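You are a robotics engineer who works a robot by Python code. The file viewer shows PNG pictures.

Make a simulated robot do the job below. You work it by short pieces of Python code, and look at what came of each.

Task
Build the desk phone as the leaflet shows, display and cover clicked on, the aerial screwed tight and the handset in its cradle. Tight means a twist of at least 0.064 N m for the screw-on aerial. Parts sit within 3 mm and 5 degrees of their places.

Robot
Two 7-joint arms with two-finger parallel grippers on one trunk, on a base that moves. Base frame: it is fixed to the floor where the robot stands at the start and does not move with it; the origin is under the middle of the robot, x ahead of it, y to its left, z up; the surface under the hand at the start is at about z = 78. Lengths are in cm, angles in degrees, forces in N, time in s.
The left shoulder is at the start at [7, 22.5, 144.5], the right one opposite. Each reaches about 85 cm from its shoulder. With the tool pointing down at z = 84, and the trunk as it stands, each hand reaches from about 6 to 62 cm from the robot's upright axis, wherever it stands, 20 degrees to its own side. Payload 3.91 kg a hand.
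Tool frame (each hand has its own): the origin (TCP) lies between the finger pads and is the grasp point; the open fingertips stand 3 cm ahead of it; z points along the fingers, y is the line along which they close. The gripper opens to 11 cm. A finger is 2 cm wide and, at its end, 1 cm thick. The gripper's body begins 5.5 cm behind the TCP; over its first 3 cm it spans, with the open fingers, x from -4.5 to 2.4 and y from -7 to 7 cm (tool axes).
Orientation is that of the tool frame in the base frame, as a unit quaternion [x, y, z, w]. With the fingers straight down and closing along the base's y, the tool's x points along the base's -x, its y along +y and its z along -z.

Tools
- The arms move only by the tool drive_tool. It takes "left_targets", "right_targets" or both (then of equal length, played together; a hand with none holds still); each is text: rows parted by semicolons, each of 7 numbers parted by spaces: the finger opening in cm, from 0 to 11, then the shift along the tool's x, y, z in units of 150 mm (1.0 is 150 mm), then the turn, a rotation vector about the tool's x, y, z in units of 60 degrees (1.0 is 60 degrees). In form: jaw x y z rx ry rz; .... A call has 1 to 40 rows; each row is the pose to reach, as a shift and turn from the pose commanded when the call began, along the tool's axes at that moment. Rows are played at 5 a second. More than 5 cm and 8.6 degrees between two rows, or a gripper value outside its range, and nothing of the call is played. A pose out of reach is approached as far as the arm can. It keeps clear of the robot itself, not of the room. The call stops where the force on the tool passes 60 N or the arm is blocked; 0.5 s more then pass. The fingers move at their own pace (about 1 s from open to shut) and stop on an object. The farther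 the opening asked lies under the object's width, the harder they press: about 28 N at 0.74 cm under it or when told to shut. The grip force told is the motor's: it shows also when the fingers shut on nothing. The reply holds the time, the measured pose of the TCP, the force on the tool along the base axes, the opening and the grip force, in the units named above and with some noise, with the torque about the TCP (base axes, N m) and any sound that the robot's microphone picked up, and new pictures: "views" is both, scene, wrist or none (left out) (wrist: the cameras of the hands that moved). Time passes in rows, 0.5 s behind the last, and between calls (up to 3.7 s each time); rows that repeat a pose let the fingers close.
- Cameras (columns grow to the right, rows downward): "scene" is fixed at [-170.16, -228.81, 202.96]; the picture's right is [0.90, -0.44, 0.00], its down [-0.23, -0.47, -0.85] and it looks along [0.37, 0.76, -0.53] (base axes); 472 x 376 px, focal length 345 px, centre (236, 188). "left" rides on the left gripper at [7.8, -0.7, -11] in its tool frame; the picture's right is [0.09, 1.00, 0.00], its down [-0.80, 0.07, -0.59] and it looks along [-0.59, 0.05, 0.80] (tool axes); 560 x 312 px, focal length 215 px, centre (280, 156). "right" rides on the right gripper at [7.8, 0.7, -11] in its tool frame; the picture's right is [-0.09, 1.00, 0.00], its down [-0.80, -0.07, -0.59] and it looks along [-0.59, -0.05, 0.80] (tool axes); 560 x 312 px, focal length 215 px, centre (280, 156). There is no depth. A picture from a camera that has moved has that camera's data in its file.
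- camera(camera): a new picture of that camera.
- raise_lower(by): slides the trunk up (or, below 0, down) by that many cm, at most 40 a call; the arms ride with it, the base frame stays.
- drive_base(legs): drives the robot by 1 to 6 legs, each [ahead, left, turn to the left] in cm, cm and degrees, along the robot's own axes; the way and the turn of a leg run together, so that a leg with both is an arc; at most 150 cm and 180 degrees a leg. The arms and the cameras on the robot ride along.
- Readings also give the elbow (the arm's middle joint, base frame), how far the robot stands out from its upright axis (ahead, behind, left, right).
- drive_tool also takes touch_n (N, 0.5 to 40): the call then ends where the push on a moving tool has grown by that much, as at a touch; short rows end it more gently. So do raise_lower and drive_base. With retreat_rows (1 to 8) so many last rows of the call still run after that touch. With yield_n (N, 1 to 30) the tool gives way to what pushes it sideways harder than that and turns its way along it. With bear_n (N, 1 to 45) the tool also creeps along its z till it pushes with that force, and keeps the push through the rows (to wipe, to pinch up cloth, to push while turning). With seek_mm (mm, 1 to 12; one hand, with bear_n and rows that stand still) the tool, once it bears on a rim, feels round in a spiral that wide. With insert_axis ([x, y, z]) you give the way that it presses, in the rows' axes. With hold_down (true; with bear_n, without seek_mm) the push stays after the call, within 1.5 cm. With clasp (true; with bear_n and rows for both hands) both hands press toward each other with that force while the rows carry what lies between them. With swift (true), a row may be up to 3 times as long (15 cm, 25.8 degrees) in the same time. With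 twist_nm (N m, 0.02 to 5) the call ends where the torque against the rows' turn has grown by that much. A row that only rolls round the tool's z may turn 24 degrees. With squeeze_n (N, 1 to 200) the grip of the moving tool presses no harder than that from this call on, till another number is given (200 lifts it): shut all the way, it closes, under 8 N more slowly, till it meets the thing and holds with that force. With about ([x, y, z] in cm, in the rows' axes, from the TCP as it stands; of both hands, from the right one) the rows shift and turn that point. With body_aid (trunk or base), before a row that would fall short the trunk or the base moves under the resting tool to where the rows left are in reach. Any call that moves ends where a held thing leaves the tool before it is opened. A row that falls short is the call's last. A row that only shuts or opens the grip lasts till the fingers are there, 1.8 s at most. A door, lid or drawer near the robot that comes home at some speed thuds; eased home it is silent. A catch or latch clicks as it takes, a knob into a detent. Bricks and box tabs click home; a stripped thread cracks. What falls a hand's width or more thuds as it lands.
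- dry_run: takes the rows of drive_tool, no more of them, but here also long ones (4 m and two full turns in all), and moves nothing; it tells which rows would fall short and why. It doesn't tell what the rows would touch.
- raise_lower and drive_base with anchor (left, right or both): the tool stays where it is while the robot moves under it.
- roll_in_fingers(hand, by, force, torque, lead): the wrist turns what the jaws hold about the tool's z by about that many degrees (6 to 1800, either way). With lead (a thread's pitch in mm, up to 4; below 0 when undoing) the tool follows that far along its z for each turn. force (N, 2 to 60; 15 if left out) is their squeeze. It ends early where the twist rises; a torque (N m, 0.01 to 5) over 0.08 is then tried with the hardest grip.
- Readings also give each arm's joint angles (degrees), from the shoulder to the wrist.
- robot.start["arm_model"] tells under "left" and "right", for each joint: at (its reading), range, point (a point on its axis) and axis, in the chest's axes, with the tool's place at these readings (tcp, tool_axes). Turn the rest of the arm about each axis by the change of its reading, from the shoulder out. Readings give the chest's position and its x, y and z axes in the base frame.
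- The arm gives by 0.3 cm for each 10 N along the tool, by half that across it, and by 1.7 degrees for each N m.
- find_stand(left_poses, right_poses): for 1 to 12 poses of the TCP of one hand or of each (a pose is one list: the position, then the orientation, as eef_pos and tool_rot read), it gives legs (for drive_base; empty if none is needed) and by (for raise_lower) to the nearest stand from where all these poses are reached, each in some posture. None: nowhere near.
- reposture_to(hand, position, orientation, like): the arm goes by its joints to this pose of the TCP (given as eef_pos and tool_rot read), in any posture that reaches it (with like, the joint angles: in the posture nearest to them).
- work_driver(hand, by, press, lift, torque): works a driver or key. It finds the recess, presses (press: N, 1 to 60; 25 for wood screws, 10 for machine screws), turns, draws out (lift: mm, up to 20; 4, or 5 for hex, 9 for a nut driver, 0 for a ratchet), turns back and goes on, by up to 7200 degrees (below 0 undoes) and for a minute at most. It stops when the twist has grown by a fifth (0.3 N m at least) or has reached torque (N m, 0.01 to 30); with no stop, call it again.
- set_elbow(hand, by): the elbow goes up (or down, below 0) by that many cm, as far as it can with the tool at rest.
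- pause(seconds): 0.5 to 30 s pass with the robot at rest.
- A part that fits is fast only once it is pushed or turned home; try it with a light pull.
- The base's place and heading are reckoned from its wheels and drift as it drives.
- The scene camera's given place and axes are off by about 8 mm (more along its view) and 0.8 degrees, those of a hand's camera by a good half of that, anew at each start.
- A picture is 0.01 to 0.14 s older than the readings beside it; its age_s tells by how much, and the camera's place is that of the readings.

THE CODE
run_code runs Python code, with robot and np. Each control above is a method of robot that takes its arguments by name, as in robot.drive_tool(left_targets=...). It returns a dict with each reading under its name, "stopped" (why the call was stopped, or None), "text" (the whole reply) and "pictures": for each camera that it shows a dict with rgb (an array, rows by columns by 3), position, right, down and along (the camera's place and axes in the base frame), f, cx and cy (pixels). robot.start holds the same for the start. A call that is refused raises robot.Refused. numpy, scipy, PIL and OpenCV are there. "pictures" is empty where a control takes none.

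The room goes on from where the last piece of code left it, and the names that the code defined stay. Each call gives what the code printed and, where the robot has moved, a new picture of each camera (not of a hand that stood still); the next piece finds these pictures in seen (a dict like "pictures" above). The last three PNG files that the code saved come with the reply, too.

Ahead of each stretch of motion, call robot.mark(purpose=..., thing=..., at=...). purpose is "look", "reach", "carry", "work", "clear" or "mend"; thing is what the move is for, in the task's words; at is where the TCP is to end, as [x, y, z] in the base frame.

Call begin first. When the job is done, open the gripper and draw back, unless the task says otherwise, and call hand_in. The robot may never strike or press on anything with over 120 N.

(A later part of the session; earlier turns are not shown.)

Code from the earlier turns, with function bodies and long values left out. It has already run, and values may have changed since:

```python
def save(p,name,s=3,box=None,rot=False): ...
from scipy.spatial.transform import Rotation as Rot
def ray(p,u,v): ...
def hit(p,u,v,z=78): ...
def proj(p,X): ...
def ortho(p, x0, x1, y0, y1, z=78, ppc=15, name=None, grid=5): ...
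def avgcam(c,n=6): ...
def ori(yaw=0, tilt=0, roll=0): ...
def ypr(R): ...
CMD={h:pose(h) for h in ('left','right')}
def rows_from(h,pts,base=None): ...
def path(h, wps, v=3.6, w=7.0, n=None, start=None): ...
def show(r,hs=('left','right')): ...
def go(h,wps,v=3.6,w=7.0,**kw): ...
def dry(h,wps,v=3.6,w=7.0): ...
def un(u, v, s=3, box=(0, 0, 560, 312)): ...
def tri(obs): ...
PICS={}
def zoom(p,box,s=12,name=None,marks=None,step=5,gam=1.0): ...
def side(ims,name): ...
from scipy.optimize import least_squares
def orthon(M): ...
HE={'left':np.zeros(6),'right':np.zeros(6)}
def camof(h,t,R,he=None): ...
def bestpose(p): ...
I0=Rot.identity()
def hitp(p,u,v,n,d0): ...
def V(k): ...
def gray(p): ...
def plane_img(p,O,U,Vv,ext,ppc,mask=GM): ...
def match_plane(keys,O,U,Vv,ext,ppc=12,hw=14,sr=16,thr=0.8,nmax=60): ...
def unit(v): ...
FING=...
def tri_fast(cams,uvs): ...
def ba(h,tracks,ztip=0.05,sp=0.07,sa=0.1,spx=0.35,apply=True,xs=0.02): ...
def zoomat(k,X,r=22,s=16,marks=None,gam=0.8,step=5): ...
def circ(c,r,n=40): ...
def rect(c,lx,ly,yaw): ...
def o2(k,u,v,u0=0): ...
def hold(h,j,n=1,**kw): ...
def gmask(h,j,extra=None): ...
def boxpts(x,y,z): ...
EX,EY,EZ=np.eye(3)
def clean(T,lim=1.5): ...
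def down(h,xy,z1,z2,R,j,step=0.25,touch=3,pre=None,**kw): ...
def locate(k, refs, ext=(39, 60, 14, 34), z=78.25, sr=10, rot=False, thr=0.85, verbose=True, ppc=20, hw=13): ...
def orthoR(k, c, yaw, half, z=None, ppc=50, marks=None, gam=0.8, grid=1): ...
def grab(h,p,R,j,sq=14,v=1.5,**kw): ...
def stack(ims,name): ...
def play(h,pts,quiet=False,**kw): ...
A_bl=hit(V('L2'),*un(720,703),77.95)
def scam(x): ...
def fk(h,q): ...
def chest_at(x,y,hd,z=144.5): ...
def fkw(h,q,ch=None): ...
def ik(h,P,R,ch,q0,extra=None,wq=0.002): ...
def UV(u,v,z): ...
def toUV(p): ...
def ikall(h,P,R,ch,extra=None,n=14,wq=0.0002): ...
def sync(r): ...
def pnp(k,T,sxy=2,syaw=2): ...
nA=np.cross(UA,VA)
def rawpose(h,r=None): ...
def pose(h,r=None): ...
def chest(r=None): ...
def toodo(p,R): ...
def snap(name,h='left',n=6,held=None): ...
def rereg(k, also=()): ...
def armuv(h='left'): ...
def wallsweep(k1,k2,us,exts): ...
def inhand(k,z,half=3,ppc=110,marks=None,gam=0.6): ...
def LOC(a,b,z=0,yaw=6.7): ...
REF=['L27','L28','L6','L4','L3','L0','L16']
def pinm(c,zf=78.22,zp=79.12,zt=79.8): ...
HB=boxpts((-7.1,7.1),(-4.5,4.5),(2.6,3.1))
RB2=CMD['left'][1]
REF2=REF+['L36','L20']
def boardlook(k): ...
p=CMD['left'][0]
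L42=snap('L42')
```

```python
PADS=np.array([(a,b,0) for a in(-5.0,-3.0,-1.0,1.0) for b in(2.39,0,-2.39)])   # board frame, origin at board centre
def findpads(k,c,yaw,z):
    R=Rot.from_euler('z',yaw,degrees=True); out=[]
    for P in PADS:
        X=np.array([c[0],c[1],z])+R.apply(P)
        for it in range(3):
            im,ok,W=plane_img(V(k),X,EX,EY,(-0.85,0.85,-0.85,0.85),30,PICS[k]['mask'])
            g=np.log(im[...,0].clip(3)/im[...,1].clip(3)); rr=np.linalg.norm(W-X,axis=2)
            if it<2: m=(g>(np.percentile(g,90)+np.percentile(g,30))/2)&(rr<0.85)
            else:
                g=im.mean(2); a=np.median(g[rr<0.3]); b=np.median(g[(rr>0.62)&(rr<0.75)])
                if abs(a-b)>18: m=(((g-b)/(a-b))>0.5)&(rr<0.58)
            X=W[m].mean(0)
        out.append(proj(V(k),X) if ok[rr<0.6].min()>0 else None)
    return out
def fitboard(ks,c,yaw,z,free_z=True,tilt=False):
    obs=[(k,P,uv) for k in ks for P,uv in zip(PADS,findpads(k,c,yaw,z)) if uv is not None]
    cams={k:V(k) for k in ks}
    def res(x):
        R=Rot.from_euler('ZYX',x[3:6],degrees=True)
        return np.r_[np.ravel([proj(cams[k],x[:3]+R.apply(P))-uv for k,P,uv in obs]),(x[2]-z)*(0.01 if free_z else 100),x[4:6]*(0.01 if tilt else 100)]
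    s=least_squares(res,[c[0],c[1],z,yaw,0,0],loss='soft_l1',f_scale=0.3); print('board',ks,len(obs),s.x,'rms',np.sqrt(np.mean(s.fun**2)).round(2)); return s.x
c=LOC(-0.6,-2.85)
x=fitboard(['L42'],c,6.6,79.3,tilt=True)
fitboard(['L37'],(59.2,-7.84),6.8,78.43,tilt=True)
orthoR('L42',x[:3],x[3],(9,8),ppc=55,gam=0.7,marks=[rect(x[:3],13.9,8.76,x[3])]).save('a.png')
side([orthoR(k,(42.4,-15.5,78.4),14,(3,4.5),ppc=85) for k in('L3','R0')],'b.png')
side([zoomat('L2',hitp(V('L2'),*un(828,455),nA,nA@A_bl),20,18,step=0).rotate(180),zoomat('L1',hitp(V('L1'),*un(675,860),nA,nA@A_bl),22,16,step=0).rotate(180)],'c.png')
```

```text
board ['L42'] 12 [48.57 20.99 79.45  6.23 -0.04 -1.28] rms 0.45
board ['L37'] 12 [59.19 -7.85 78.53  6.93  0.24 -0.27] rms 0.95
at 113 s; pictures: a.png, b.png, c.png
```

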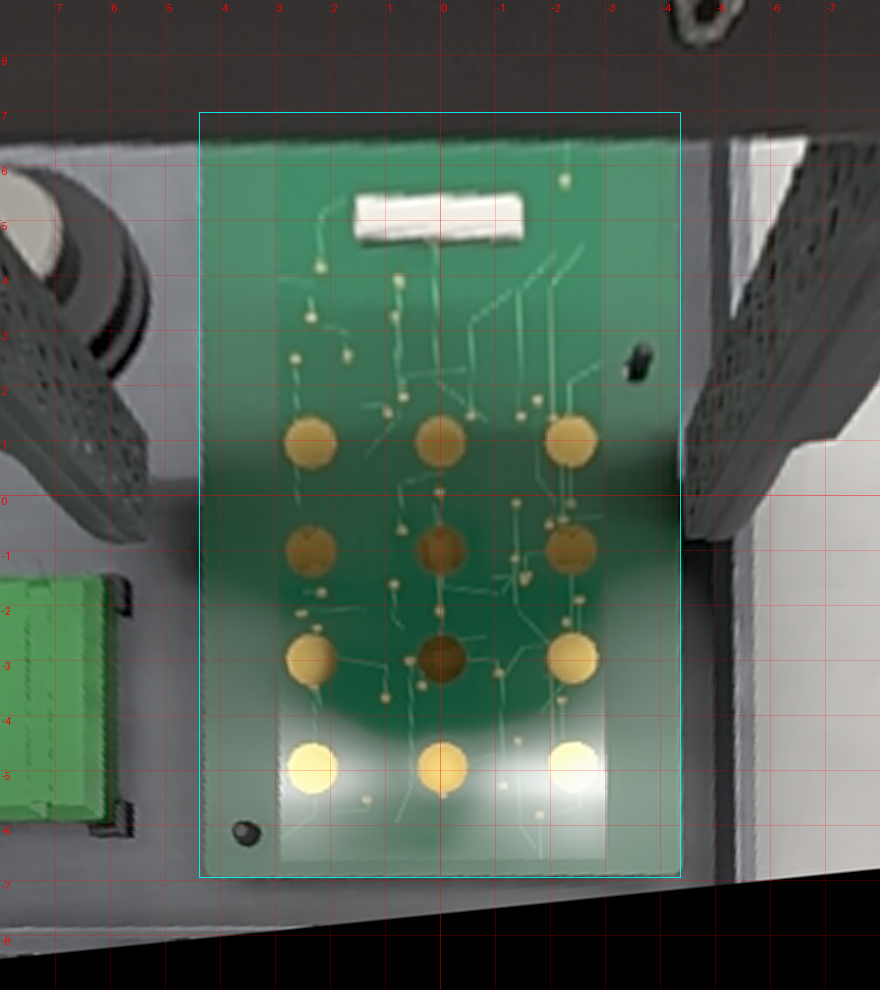

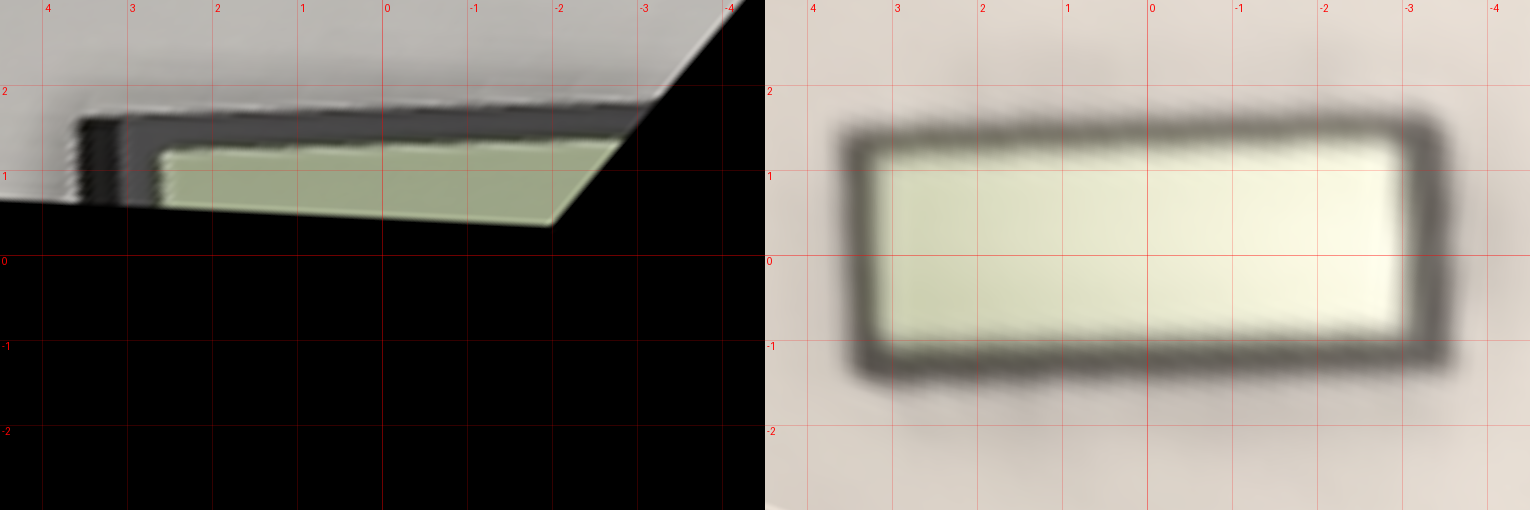

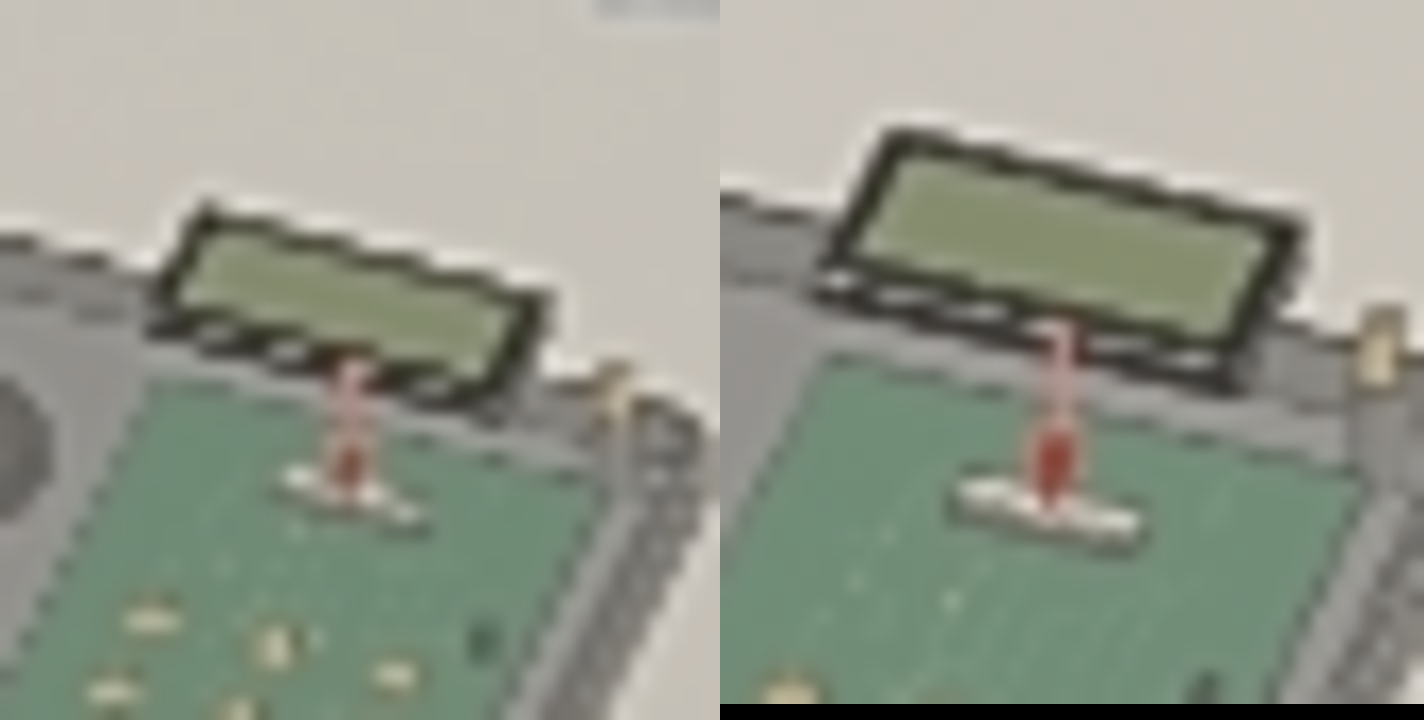

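```python
p=CMD['left'][0]
r=go('left',[(p+[0,-0.05,1.0],RB2,9.6),(p+[0,-0.5,5],RB2,9.6)],v=2.2)
L43=snap('L43'); print(bestpose(L43)[0])
x=fitboard(['L43'],x,x[3],79.3,tilt=True)
orthoR('L43',x[:3],x[3],(9,8),ppc=55,gam=0.7,marks=[rect(x[:3],13.9,8.76,x[3])]).save('a.png')
if abs(x[4])<1 and abs(x[5])<1:
    RDs=ori(15.6)
    robot.mark(purpose='reach',thing='display',at=[42.5,-15.5,81.2])
    wps=[((43.5,-10,87.5),ori(14),8.6),((42.5,-15.5,83.5),RDs,8.6)]
    d=dry('left',wps)
    if 'every row' in d['text']:
        r=go('left',wps)
        L44=snap('L44'); print(bestpose(L44)[0])
        side([orthoR('L44',(42.5,-15.5,78.5),15.6,(3,5),ppc=100,gam=0.6,marks=[rect((42.5,-15.5,78.5),2.95,7,15.6)])],'b.png')
```

```text
t 114.3 stopped: None
  left [48.69 21.11 87.49] ypr [ 6.67 -0.11  0.12] F [-0.2, 0.9, 0.5] T [0.01, -0.03, -0.01] open 9.64 grip 0.0 q [75.9, 63.5, -116.8, 102.3, -52.2, -14.2, 131.4] elb [32.16, 37.55, 131.47]
   left joints allow a turn about the tool's z of : [310.0, -40.0]
  cmd [48.7  21.02 87.63] [ 6.9 -0.   0. ] rows 4
[48.65 21.03 87.59]
board ['L43'] 12 [48.64 21.   79.47  6.44  1.97 -1.94] rms 0.4
at 114 s; pictures: scene, left, a.png
```

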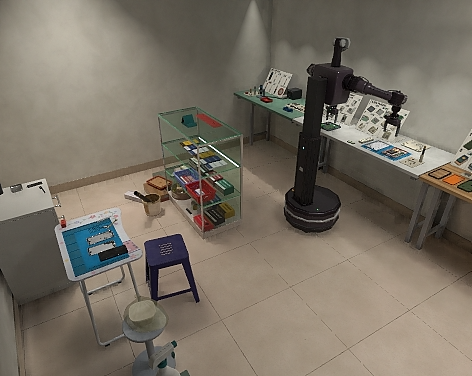

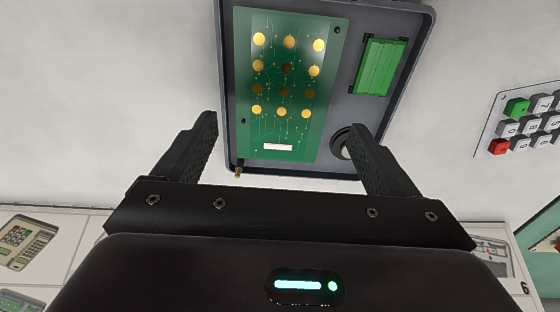

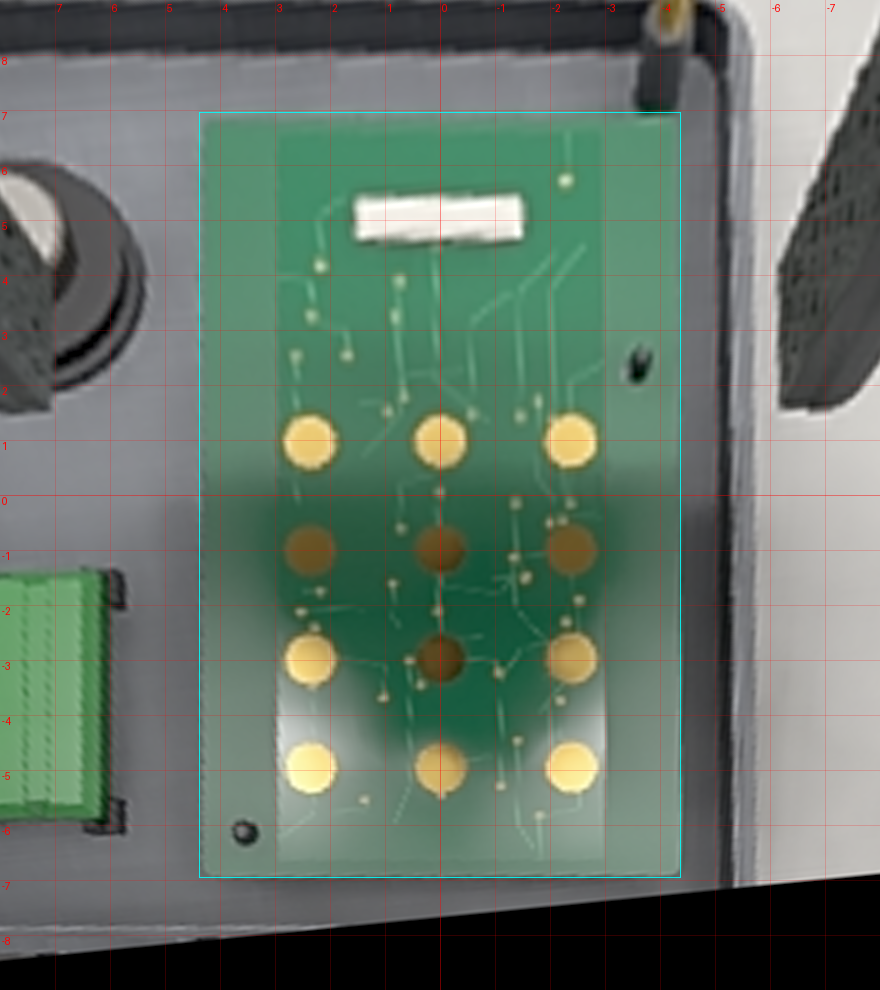

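```python
BF=dict(c=np.array([48.64,21.0,79.42]),yaw=6.44)
def BRD(a,b,z=0): return BF['c']+Rot.from_euler('z',BF['yaw'],degrees=True).apply([a,b,z])
L43['fit']=bestpose(L43)
RDs=ori(15.6)
robot.mark(purpose='reach',thing='display',at=[42.5,-15.5,81.2])
wps=[((43.5,-10,87.5),ori(14),8.6),((42.5,-15.5,83.5),RDs,8.6)]
d=dry('left',wps)
if 'every row' in d['text']:
    r=go('left',wps)
    L44=snap('L44'); print(bestpose(L44)[0])
    side([orthoR('L44',(42.5,-15.5,78.5),15.6,(3,5),ppc=120,gam=0.6,marks=[rect((42.5,-15.5,78.5),2.95,7,15.6)])],'b.png')
```

```text
13 rows: left hand would fall short: row 10 (row 10: joint 5, 7 at its end (1 is at the shoulder); short by 1.1 cm and 0.0 degrees; another posture of the arm reaches the last pose; with body_aid the robot looks for a place from which the rows are in reach)
at 114 s; pictures: scene
```

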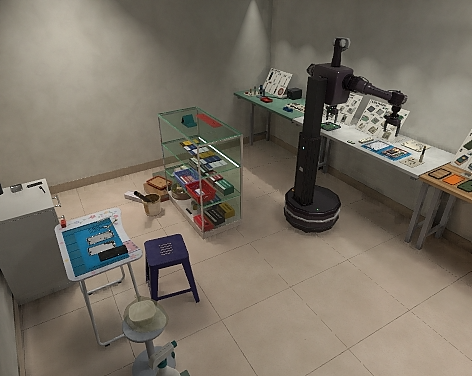

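```python
RDs=ori(15.6-90)
wps=[((43.5,-10,87.5),ori(-66),5),((42.5,-15.5,83.5),RDs,4.8)]
d=dry('left',wps)
if 'every row' in d['text']:
    r=go('left',wps)
    L44=snap('L44'); print(bestpose(L44)[0])
    side([orthoR('L44',(42.5,-15.5,78.5),15.6,(3,5),ppc=120,gam=0.6,marks=[rect((42.5,-15.5,78.5),2.95,7,15.6)])],'b.png')
```

```text
15 rows: every row is in reach
t 118.3 stopped: None
  left [ 42.46 -15.48  83.67] ypr [-74.52  -0.16   0.02] F [0.1, 0.5, 0.4] T [-0.01, -0.01, -0.02] open 4.99 grip 0.1 q [69.4, -0.6, -120.2, 86.4, -58.9, -19.0, 102.0] elb [45.76, 9.24, 124.45]
   left joints allow a turn about the tool's z of : [290.0, -260.0]
  cmd [ 42.5 -15.5  83.5] [-74.4  -0.    0. ] rows 15
[ 42.39 -15.49  83.66]
at 118 s; pictures: scene, left, b.png
```

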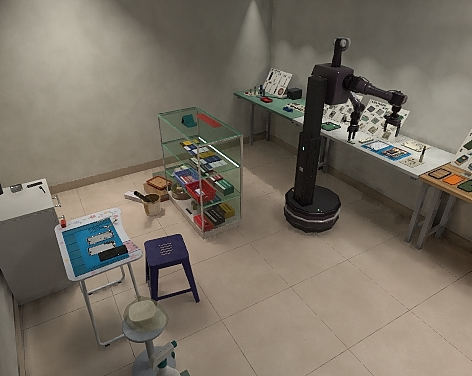

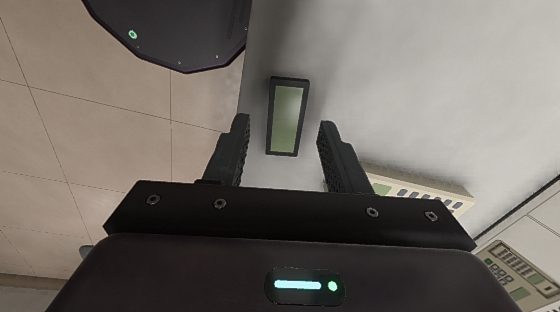

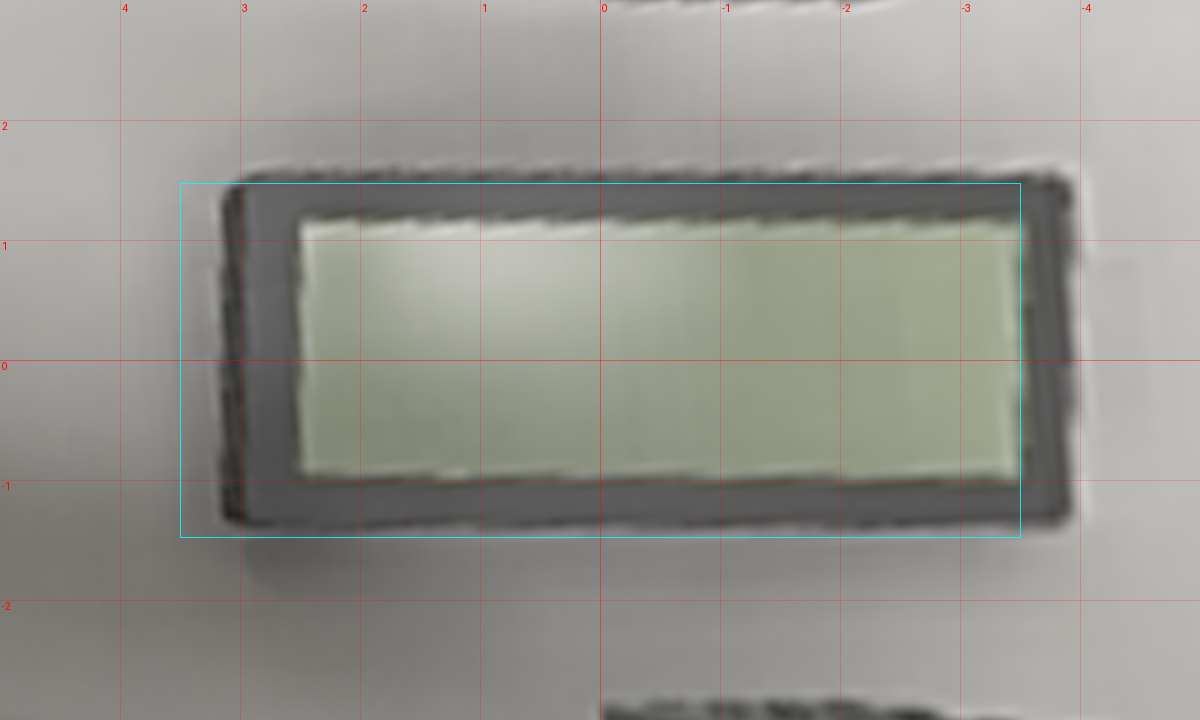

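```python
p=CMD['left'][0]+[0.28,-0.42,0]; p[2]=81.1
r=grab('left',p,RDs,4.2,sq=28)
L45=snap('L45'); print(bestpose(L45)[0])
HD=boxpts((-3.7,3.7),(-1.6,1.6),(2.4,3.4))
def locate1(k,ref,z,ext,sr=10,ppc=20,hw=12,thr=0.8,inside=None,syaw=0.5):
    T=match_plane([k,ref],np.array([0,0,z]),EX,EY,ext,ppc=ppc,hw=hw,sr=sr,thr=thr)
    Xs=np.array([hit(V(ref),*dict(t)[ref],z) for t in T]); us=np.array([dict(t)[k] for t in T])
    if inside is not None: m=np.array([inside(X) for X in Xs]); Xs=Xs[m]; us=us[m]
    p=PICS[k]; t0,R0=p.get('fit') or bestpose(p)
    def res(x):
        e=(proj(camof(p['hand'],t0+x[:3],Rot.from_rotvec(x[3:],degrees=True)*R0),Xs)-us)/0.3
        n=np.linalg.norm(e,axis=1,keepdims=True)+1e-9
        return np.r_[(e*np.sqrt(np.log1p(n**2))/n).ravel(),x[:3]/[0.5,0.5,0.15],x[3:]/[0.15,0.15,syaw]]
    x=least_squares(res,np.zeros(6)).x
    p['fit']=(t0+x[:3],Rot.from_rotvec(x[3:],degrees=True)*R0)
    print(k,'n',len(Xs),'med',np.median(np.linalg.norm(proj(V(k),Xs)-us,axis=1)).round(2),'corr',x,'fit',p['fit'][0],ypr(p['fit'][1]),'fit-cmd',p['fit'][0]-p['cmd'][0])
    return p['fit']
def toB(X): return Rot.from_euler('z',-BF['yaw'],degrees=True).apply(np.array(X)-BF['c'])
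def onboard(X):
    a,b,_=toB(X); return abs(b)<3.1 and -6.5<a<4.2
if 2.6<r['left_opening']<3.2:
    C=BRD(4.95,0); C[2]=0; print(C); RP=ori(BF['yaw']-90)
    robot.mark(purpose='carry',thing='display',at=[C[0],C[1],82.6])
    r=go('left',[(p+[0.4,1,4.5],RDs,0),(C+[-1,-3,87],ori(-82),0),(C+[0,0,84.5],RP,0)],v=3.2)
    L46=snap('L46',held=HD); print(bestpose(L46)[0]); locate1('L46','L43',79.42,(40,58,15,27),inside=onboard)
    side([inhand('L46',2.6,half=(4.5,3),ppc=100),orthoR('L46',BRD(2,0),BF['yaw'],(6,6),ppc=75,gam=0.7)],'a.png'); save(L46,'b.png',3,rot=True)
```

```text
t 120.2 stopped: None
  left [ 42.76 -15.89  81.13] ypr [-74.52  -0.14   0.18] F [0.3, 0.8, 0.3] T [-0.03, -0.02, -0.03] open 2.89 grip 27.9 q [66.5, -2.5, -121.8, 80.6, -56.3, -18.9, 98.7] elb [45.09, 8.26, 123.16]
   left_mean force : [0.08, -0.09, 0.31]
   right_mean force : [-0.23, 0.1, 0.1]
   left joints allow a turn about the tool's z of : [290.0, -250.0]
  cmd [ 42.78 -15.92  81.1 ] [-74.4  -0.    0. ] rows 6
[ 42.72 -15.95  81.14]
[53.56 21.56  0.  ]
t 124.5 stopped: None
  left [53.67 21.39 84.66] ypr [-83.47   0.17   0.15] F [-0.2, 0.0, -0.2] T [0.01, 0.01, -0.01] open 2.89 grip 28.3 q [78.2, 52.5, -123.7, 88.6, -46.3, -6.3, 41.5] elb [36.67, 34.16, 130.81]
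   left joints allow a turn about the tool's z of : [220.0, -140.0]
  cmd [53.56 21.56 84.5 ] [-83.56  -0.     0.  ] rows 16
[53.6  21.32 84.65]
L46 n 10 med 0.27 corr [ 0.05  0.04  0.08 -0.02 -0.01 -0.05] fit [53.66 21.36 84.72] [-83.58   0.14   0.2 ] fit-cmd [ 0.1  -0.2   0.22]
at 125 s; pictures: scene, left, a.png, b.png
```

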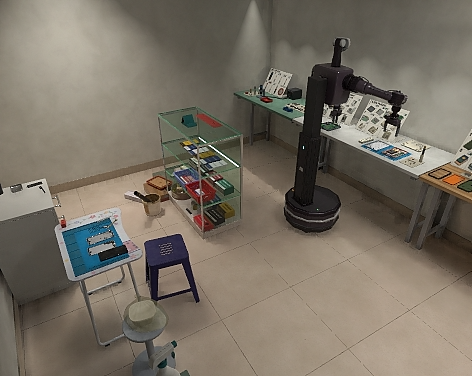

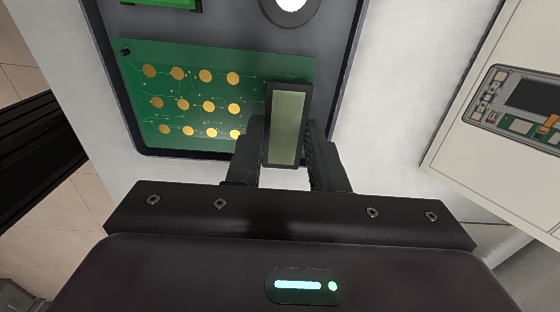

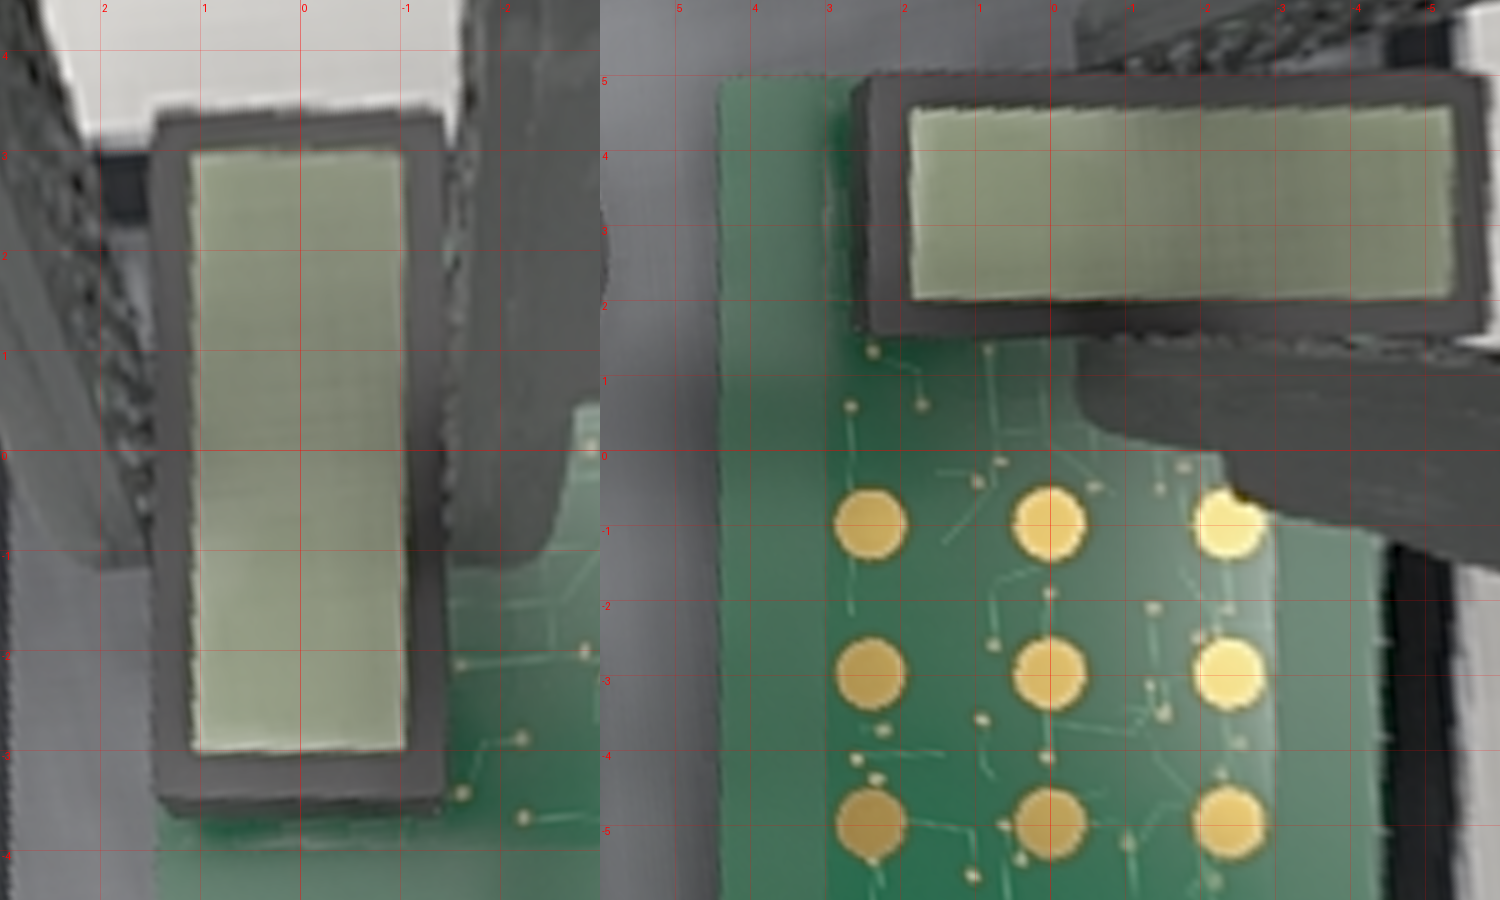

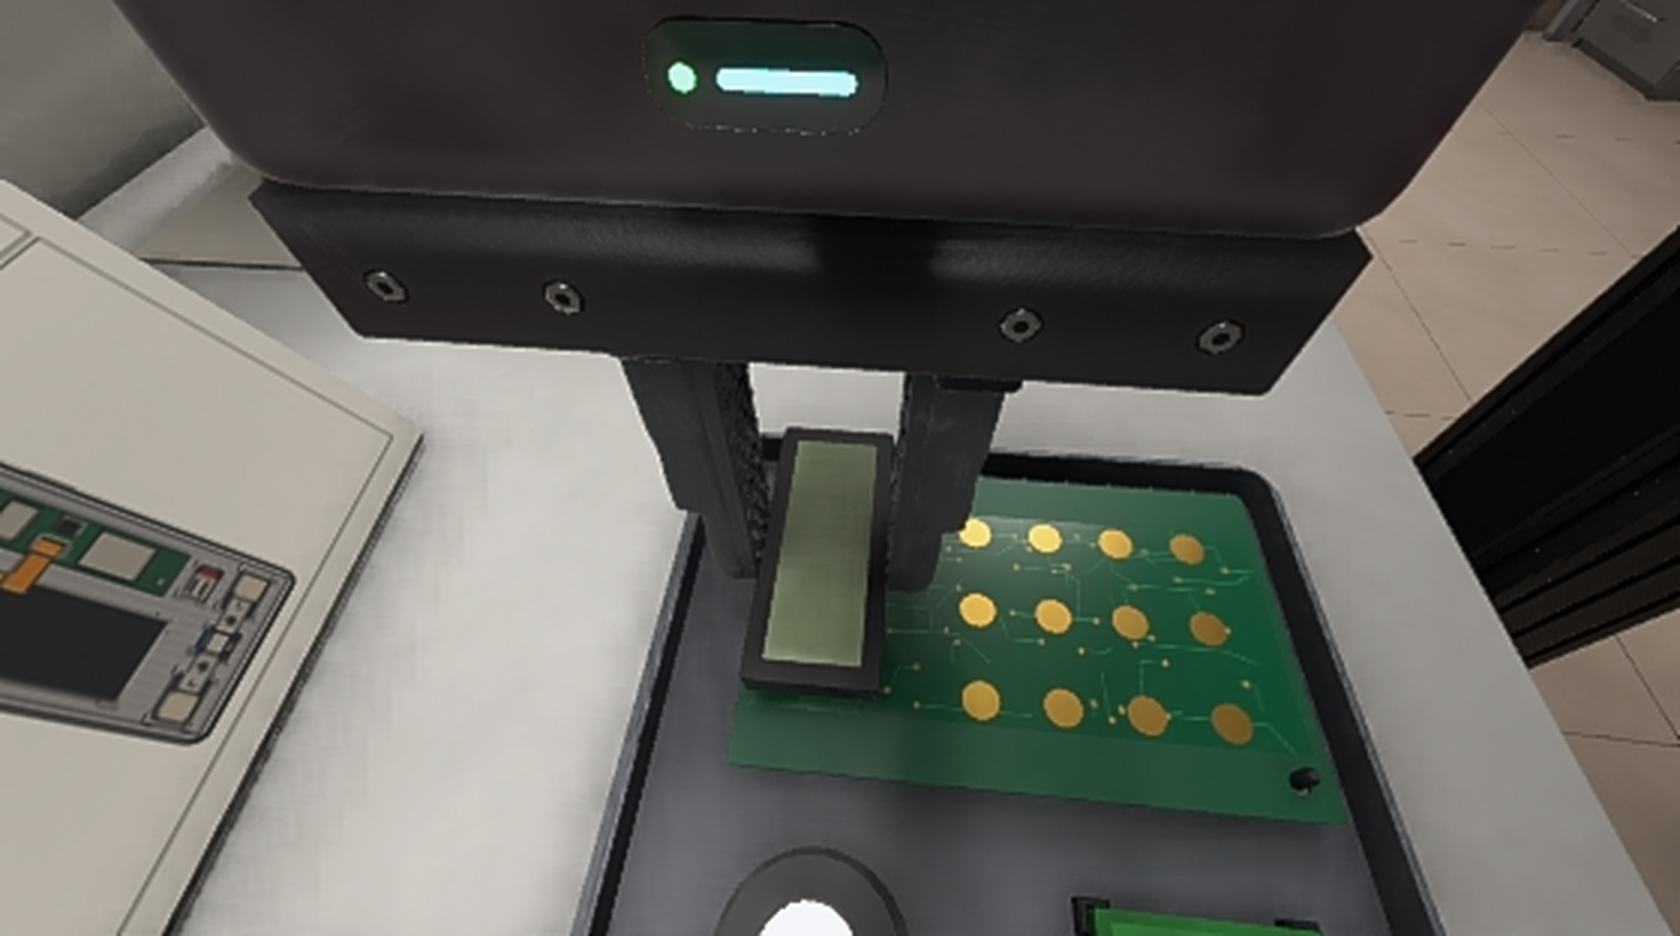

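```python
side([zoom(PICS['R2'],(160,110,220,200),12,gam=0.6),zoom(PICS['R2'],(350,95,410,185),12,gam=0.6)],'a.png')
side([zoom(PICS['R2'],(u-10,v-10,u+10,v+10),18,gam=0.6) for u,v in [(139,215),(203,211),(367,201),(438,196)]],'b.png')
side([orthoR(k,BRD(5,0),BF['yaw'],(1.3,2.1),ppc=125,gam=1.6,grid=0.5) for k in('L42','L43')]+[inhand('L39',2.9,half=(6.3,2.1),ppc=125,gam=1.6).crop((0,0,525,325))],'c.png')
```

```text
at 125 s; pictures: a.png, b.png, c.png
```

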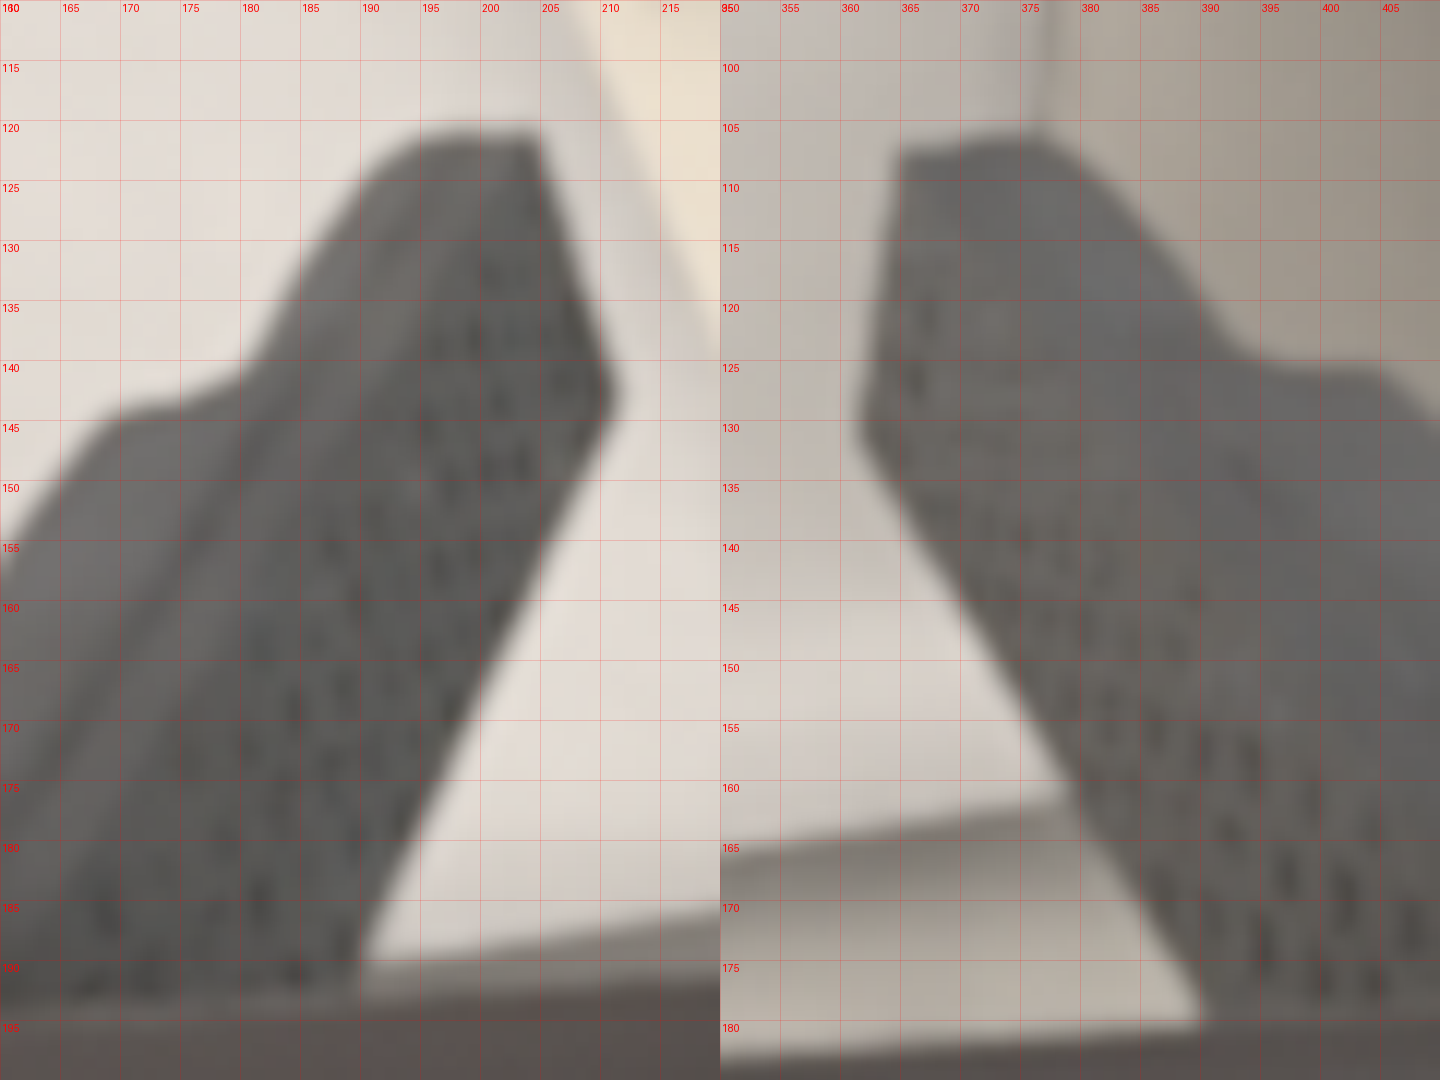

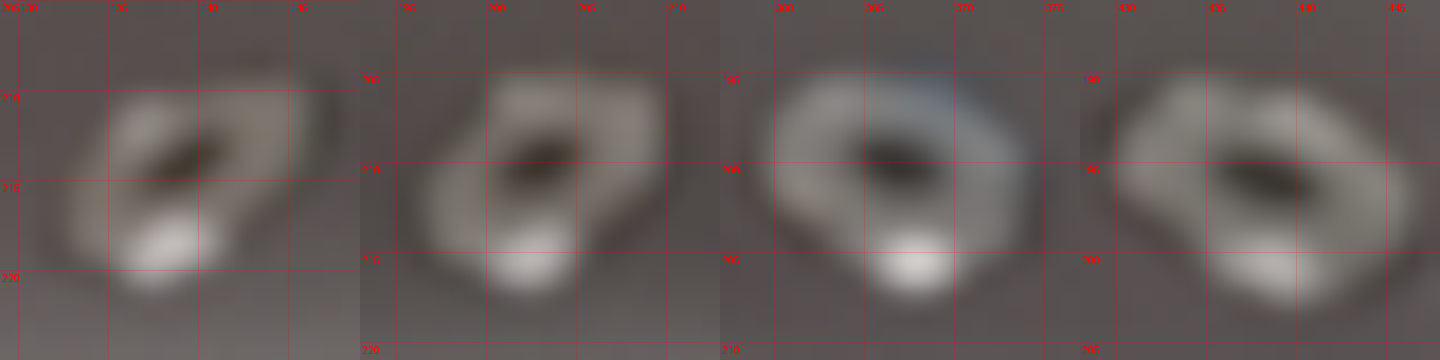

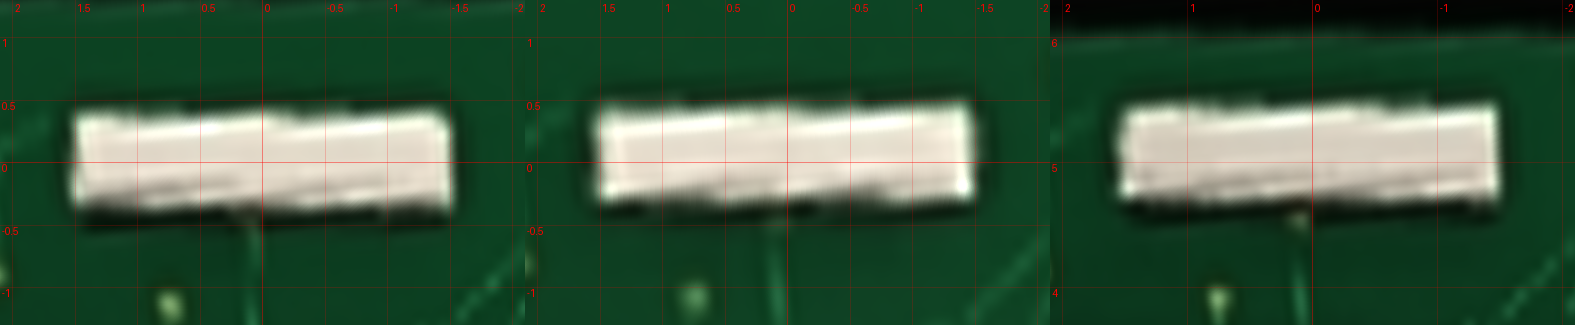

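```python
FING['right']=dict(near=[(205.0,120.7),(364.6,107.0)],far=[(212.1,143.0),(361.2,131.0)],edge=[(190.2,189.5),(390.5,179.5)],s1=[(139.3,214.4),(438.2,196.1)],s2=[(203.1,210.5),(366.8,200.5)])}
GP=dict(near=(0.95,5.5,2.98),far=(-0.95,5.5,2.98),s1=(2.35,4.51,-6.29),s2=(2.35,2.48,-6.29))
def resr(x):
    tc=camof('right',np.zeros(3),I0,x[:6]); r=list(x[:3]/0.35)+list(x[3:6]/0.45)
    for nm,(a,b,c) in GP.items():
        for s,uv in zip((-1,1),FING['right'][nm]): r+=list((proj(tc,(a,s*b,c))-uv)/0.3)
    for s,uv,z in zip((-1,1),FING['right']['edge'],x[6:8]): r+=list((proj(tc,(-0.93,s*5.5,z))-uv)/0.3)
    return r
s=least_squares(resr,[0]*6+[-2,-2]); print(s.x,s.fun[6:]*0.3,np.sqrt(np.diag(np.linalg.inv(s.jac.T@s.jac))))
HE['right']=s.x[:6]
for k in('R0','R1','R2','R3'): PICS[k]['mask']=gmask('right',11)
Tc=match_plane(['R2','R1'],np.array([0,0,79.2]),EX,EY,(76,98,-60,-35),ppc=14,hw=12,sr=10)
for t in Tc[:14]: print(*tri([(V(k),uv) for k,uv in t]))
side([orthoR(k,(86.2,-47.5,79.2),99,(11,10),ppc=41,gam=1.3) for k in('R2','R1')],'a.png')
orthoR('L2',(86.2,-47.5,79.2),99,(12,12),ppc=41,gam=1.3).save('b.png')
```

```text
Traceback (most recent call last):
  File "code65", line 2
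    FING['right']=dict(near=[(205.0,120.7),(364.6,107.0)],far=[(212.1,143.0),(361.2,131.0)],edge=[(190.2,189.5),(390.5,179.5)],s1=[(139.3,214.4),(438.2,196.1)],s2=[(203.1,210.5),(366.8,200.5)])}
                                                                                                                                                                                                 ^
SyntaxError: unmatched '}'
at 125 s; pictures: none, as the robot has not moved
```

```python
FING['right']=dict(near=[(205.0,120.7),(364.6,107.0)],far=[(212.1,143.0),(361.2,131.0)],edge=[(190.2,189.5),(390.5,179.5)],s1=[(139.3,214.4),(438.2,196.1)],s2=[(203.1,210.5),(366.8,200.5)])
GP=dict(near=(0.95,5.5,2.98),far=(-0.95,5.5,2.98),s1=(2.35,4.51,-6.29),s2=(2.35,2.48,-6.29))
def resr(x):
    tc=camof('right',np.zeros(3),I0,x[:6]); r=list(x[:3]/0.35)+list(x[3:6]/0.45)
    for nm,(a,b,c) in GP.items():
        for s,uv in zip((-1,1),FING['right'][nm]): r+=list((proj(tc,(a,s*b,c))-uv)/0.3)
    for s,uv,z in zip((-1,1),FING['right']['edge'],x[6:8]): r+=list((proj(tc,(-0.93,s*5.5,z))-uv)/0.3)
    return r
s=least_squares(resr,[0]*6+[-2,-2]); print(s.x,s.fun[6:]*0.3,np.sqrt(np.diag(np.linalg.inv(s.jac.T@s.jac))))
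HE['right']=s.x[:6]
for k in('R0','R1','R2','R3'): PICS[k]['mask']=gmask('right',11)
Tc=match_plane(['R2','R1'],np.array([0,0,79.2]),EX,EY,(76,98,-60,-35),ppc=14,hw=12,sr=10)
for t in Tc[:14]: print(*tri([(V(k),uv) for k,uv in t]))
side([orthoR(k,(86.2,-47.5,79.2),99,(11,10),ppc=41,gam=1.3) for k in('R2','R1')],'a.png')
orthoR('L2',(86.2,-47.5,79.2),99,(12,12),ppc=41,gam=1.3).save('b.png')
```

```text
[-0.44 -0.34  0.4  -0.05  0.04  0.12 -1.91 -2.17] [-0.12 -0.4   0.01 -0.2   0.31 -0.02 -0.32  0.31  0.05  0.04  0.02 -0.05
 -0.31  0.04  0.18 -0.07  0.44  0.21 -0.23  0.14] [0.01 0.01 0.01 0.06 0.07 0.07 0.02 0.02]
[ 93.58 -37.84  78.57] [array([-0.3,  0.1]), array([ 0.2, -0.1])]
[ 94.12 -51.66  78.4 ] [array([-0.1, -0. ]), array([0.1, 0. ])]
[ 90.38 -52.01  78.4 ] [array([-0., -0.]), array([0., 0.])]
[ 92.95 -51.82  78.29] [array([-0.1, -0. ]), array([0., 0.])]
[ 88.02 -52.34  78.28] [array([-0., -0.]), array([0., 0.])]
[ 91.74 -51.96  78.34] [array([-0.1, -0. ]), array([0.1, 0. ])]
[ 93.4  -45.56  78.39] [array([-0.1,  0. ]), array([ 0.1, -0. ])]
[ 93.86 -49.66  78.46] [array([-0.1, -0. ]), array([0.1, 0. ])]
[ 93.73 -47.63  78.33] [array([-0.1, -0. ]), array([0.1, 0. ])]
[ 92.53 -47.8   78.14] [array([-0.1, -0. ]), array([0.1, 0. ])]
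[ 87.8  -48.34  77.8 ] [array([0.1, 0. ]), array([-0., -0.])]
[ 89.81 -46.01  78.23] [array([-0.1, -0. ]), array([0.1, 0. ])]
[ 92.72 -41.98  78.53] [array([-0.2,  0. ]), array([ 0.1, -0. ])]
[ 92.77 -49.78  78.23] [array([-0.1, -0. ]), array([0.1, 0. ])]
at 125 s; pictures: a.png, b.png
```

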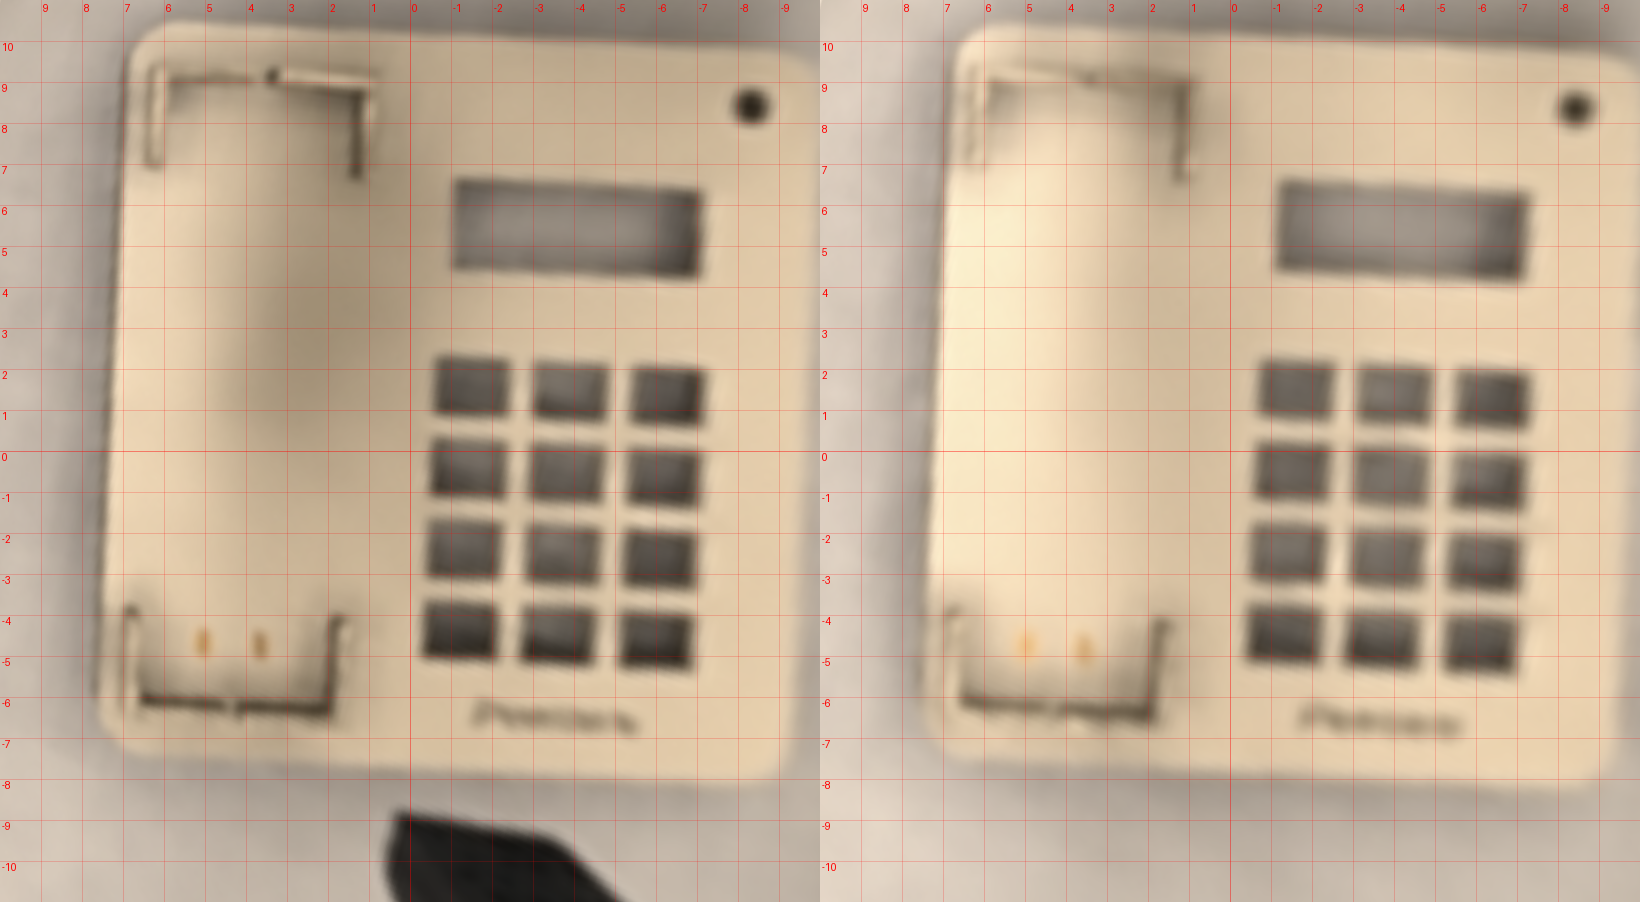

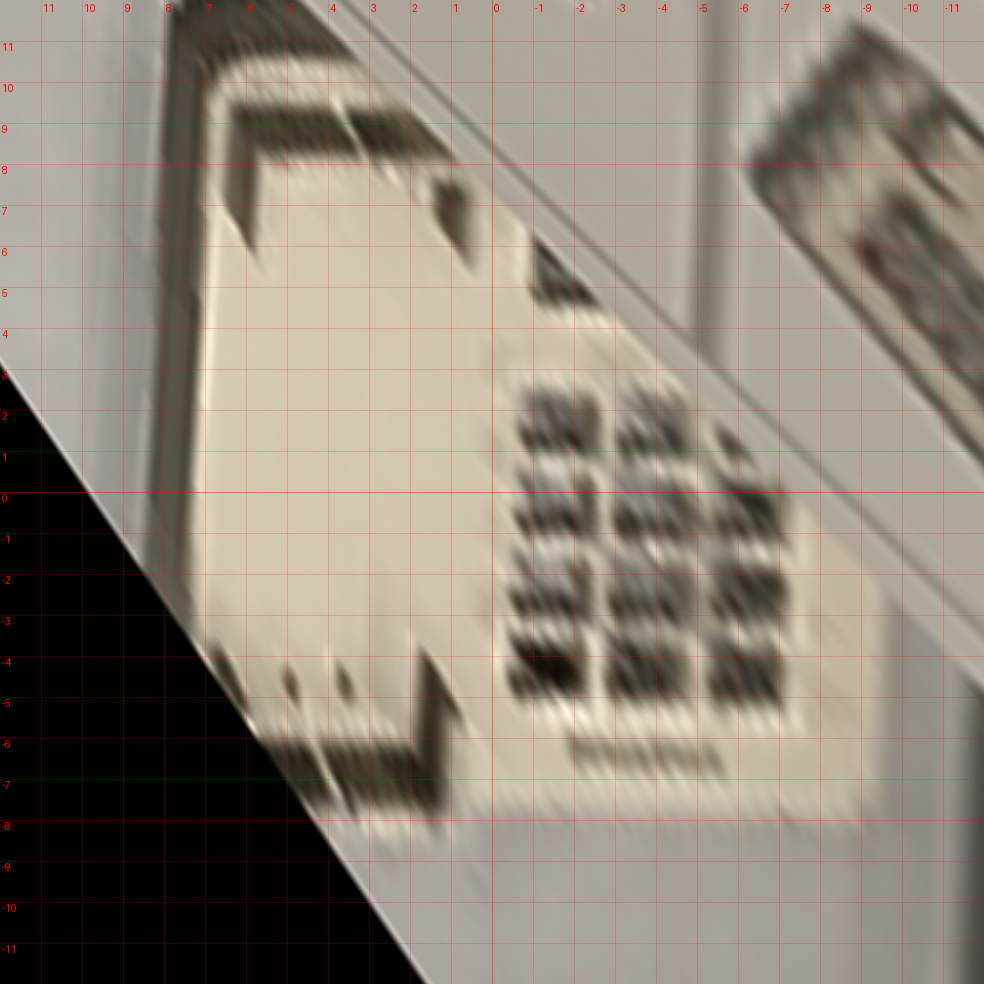

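```python
TG=BRD(4.93,0); p=CMD['left'][0]+(TG-L46['fit'][0]); p[2]=83.1
r=go('left',[(p+[0,0,0.5],RP,0),(p,RP,0)],v=0.8)
L47=snap('L47',held=HD); print(bestpose(L47)[0]); locate1('L47','L43',79.42,(40,58,15,27),inside=onboard); print(TG)
t,R=L47['fit']
orthoR('L47',BRD(2,0),BF['yaw'],(6,6),ppc=75,gam=0.7,marks=[rect([t[0],t[1],79.42],2.92,6.9,ypr(R)[0]+90)]+[circ(BRD(*P[:2]),0.5) for P in PADS]).save('a.png')
```

```text
t 125.6 stopped: None
  left [53.62 21.8  83.18] ypr [-83.72   0.33   0.15] F [-0.4, 0.1, -0.2] T [-0.01, -0.01, 0.0] open 2.89 grip 28.4 q [76.1, 51.6, -123.9, 86.2, -44.4, -6.0, 40.6] elb [37.2, 33.6, 130.11]
   left joints allow a turn about the tool's z of : [220.0, -140.0]
  cmd [53.44 21.75 83.1 ] [-83.56  -0.     0.  ] rows 4
[53.52 21.71 83.24]
L47 n 8 med 0.16 corr [-0.03 -0.04  0.01  0.01 -0.01 -0.21] fit [53.5  21.67 83.25] [-83.89   0.24   0.19] fit-cmd [ 0.06 -0.08  0.15]
[53.54 21.55 79.42]
at 126 s; pictures: scene, left, a.png
```

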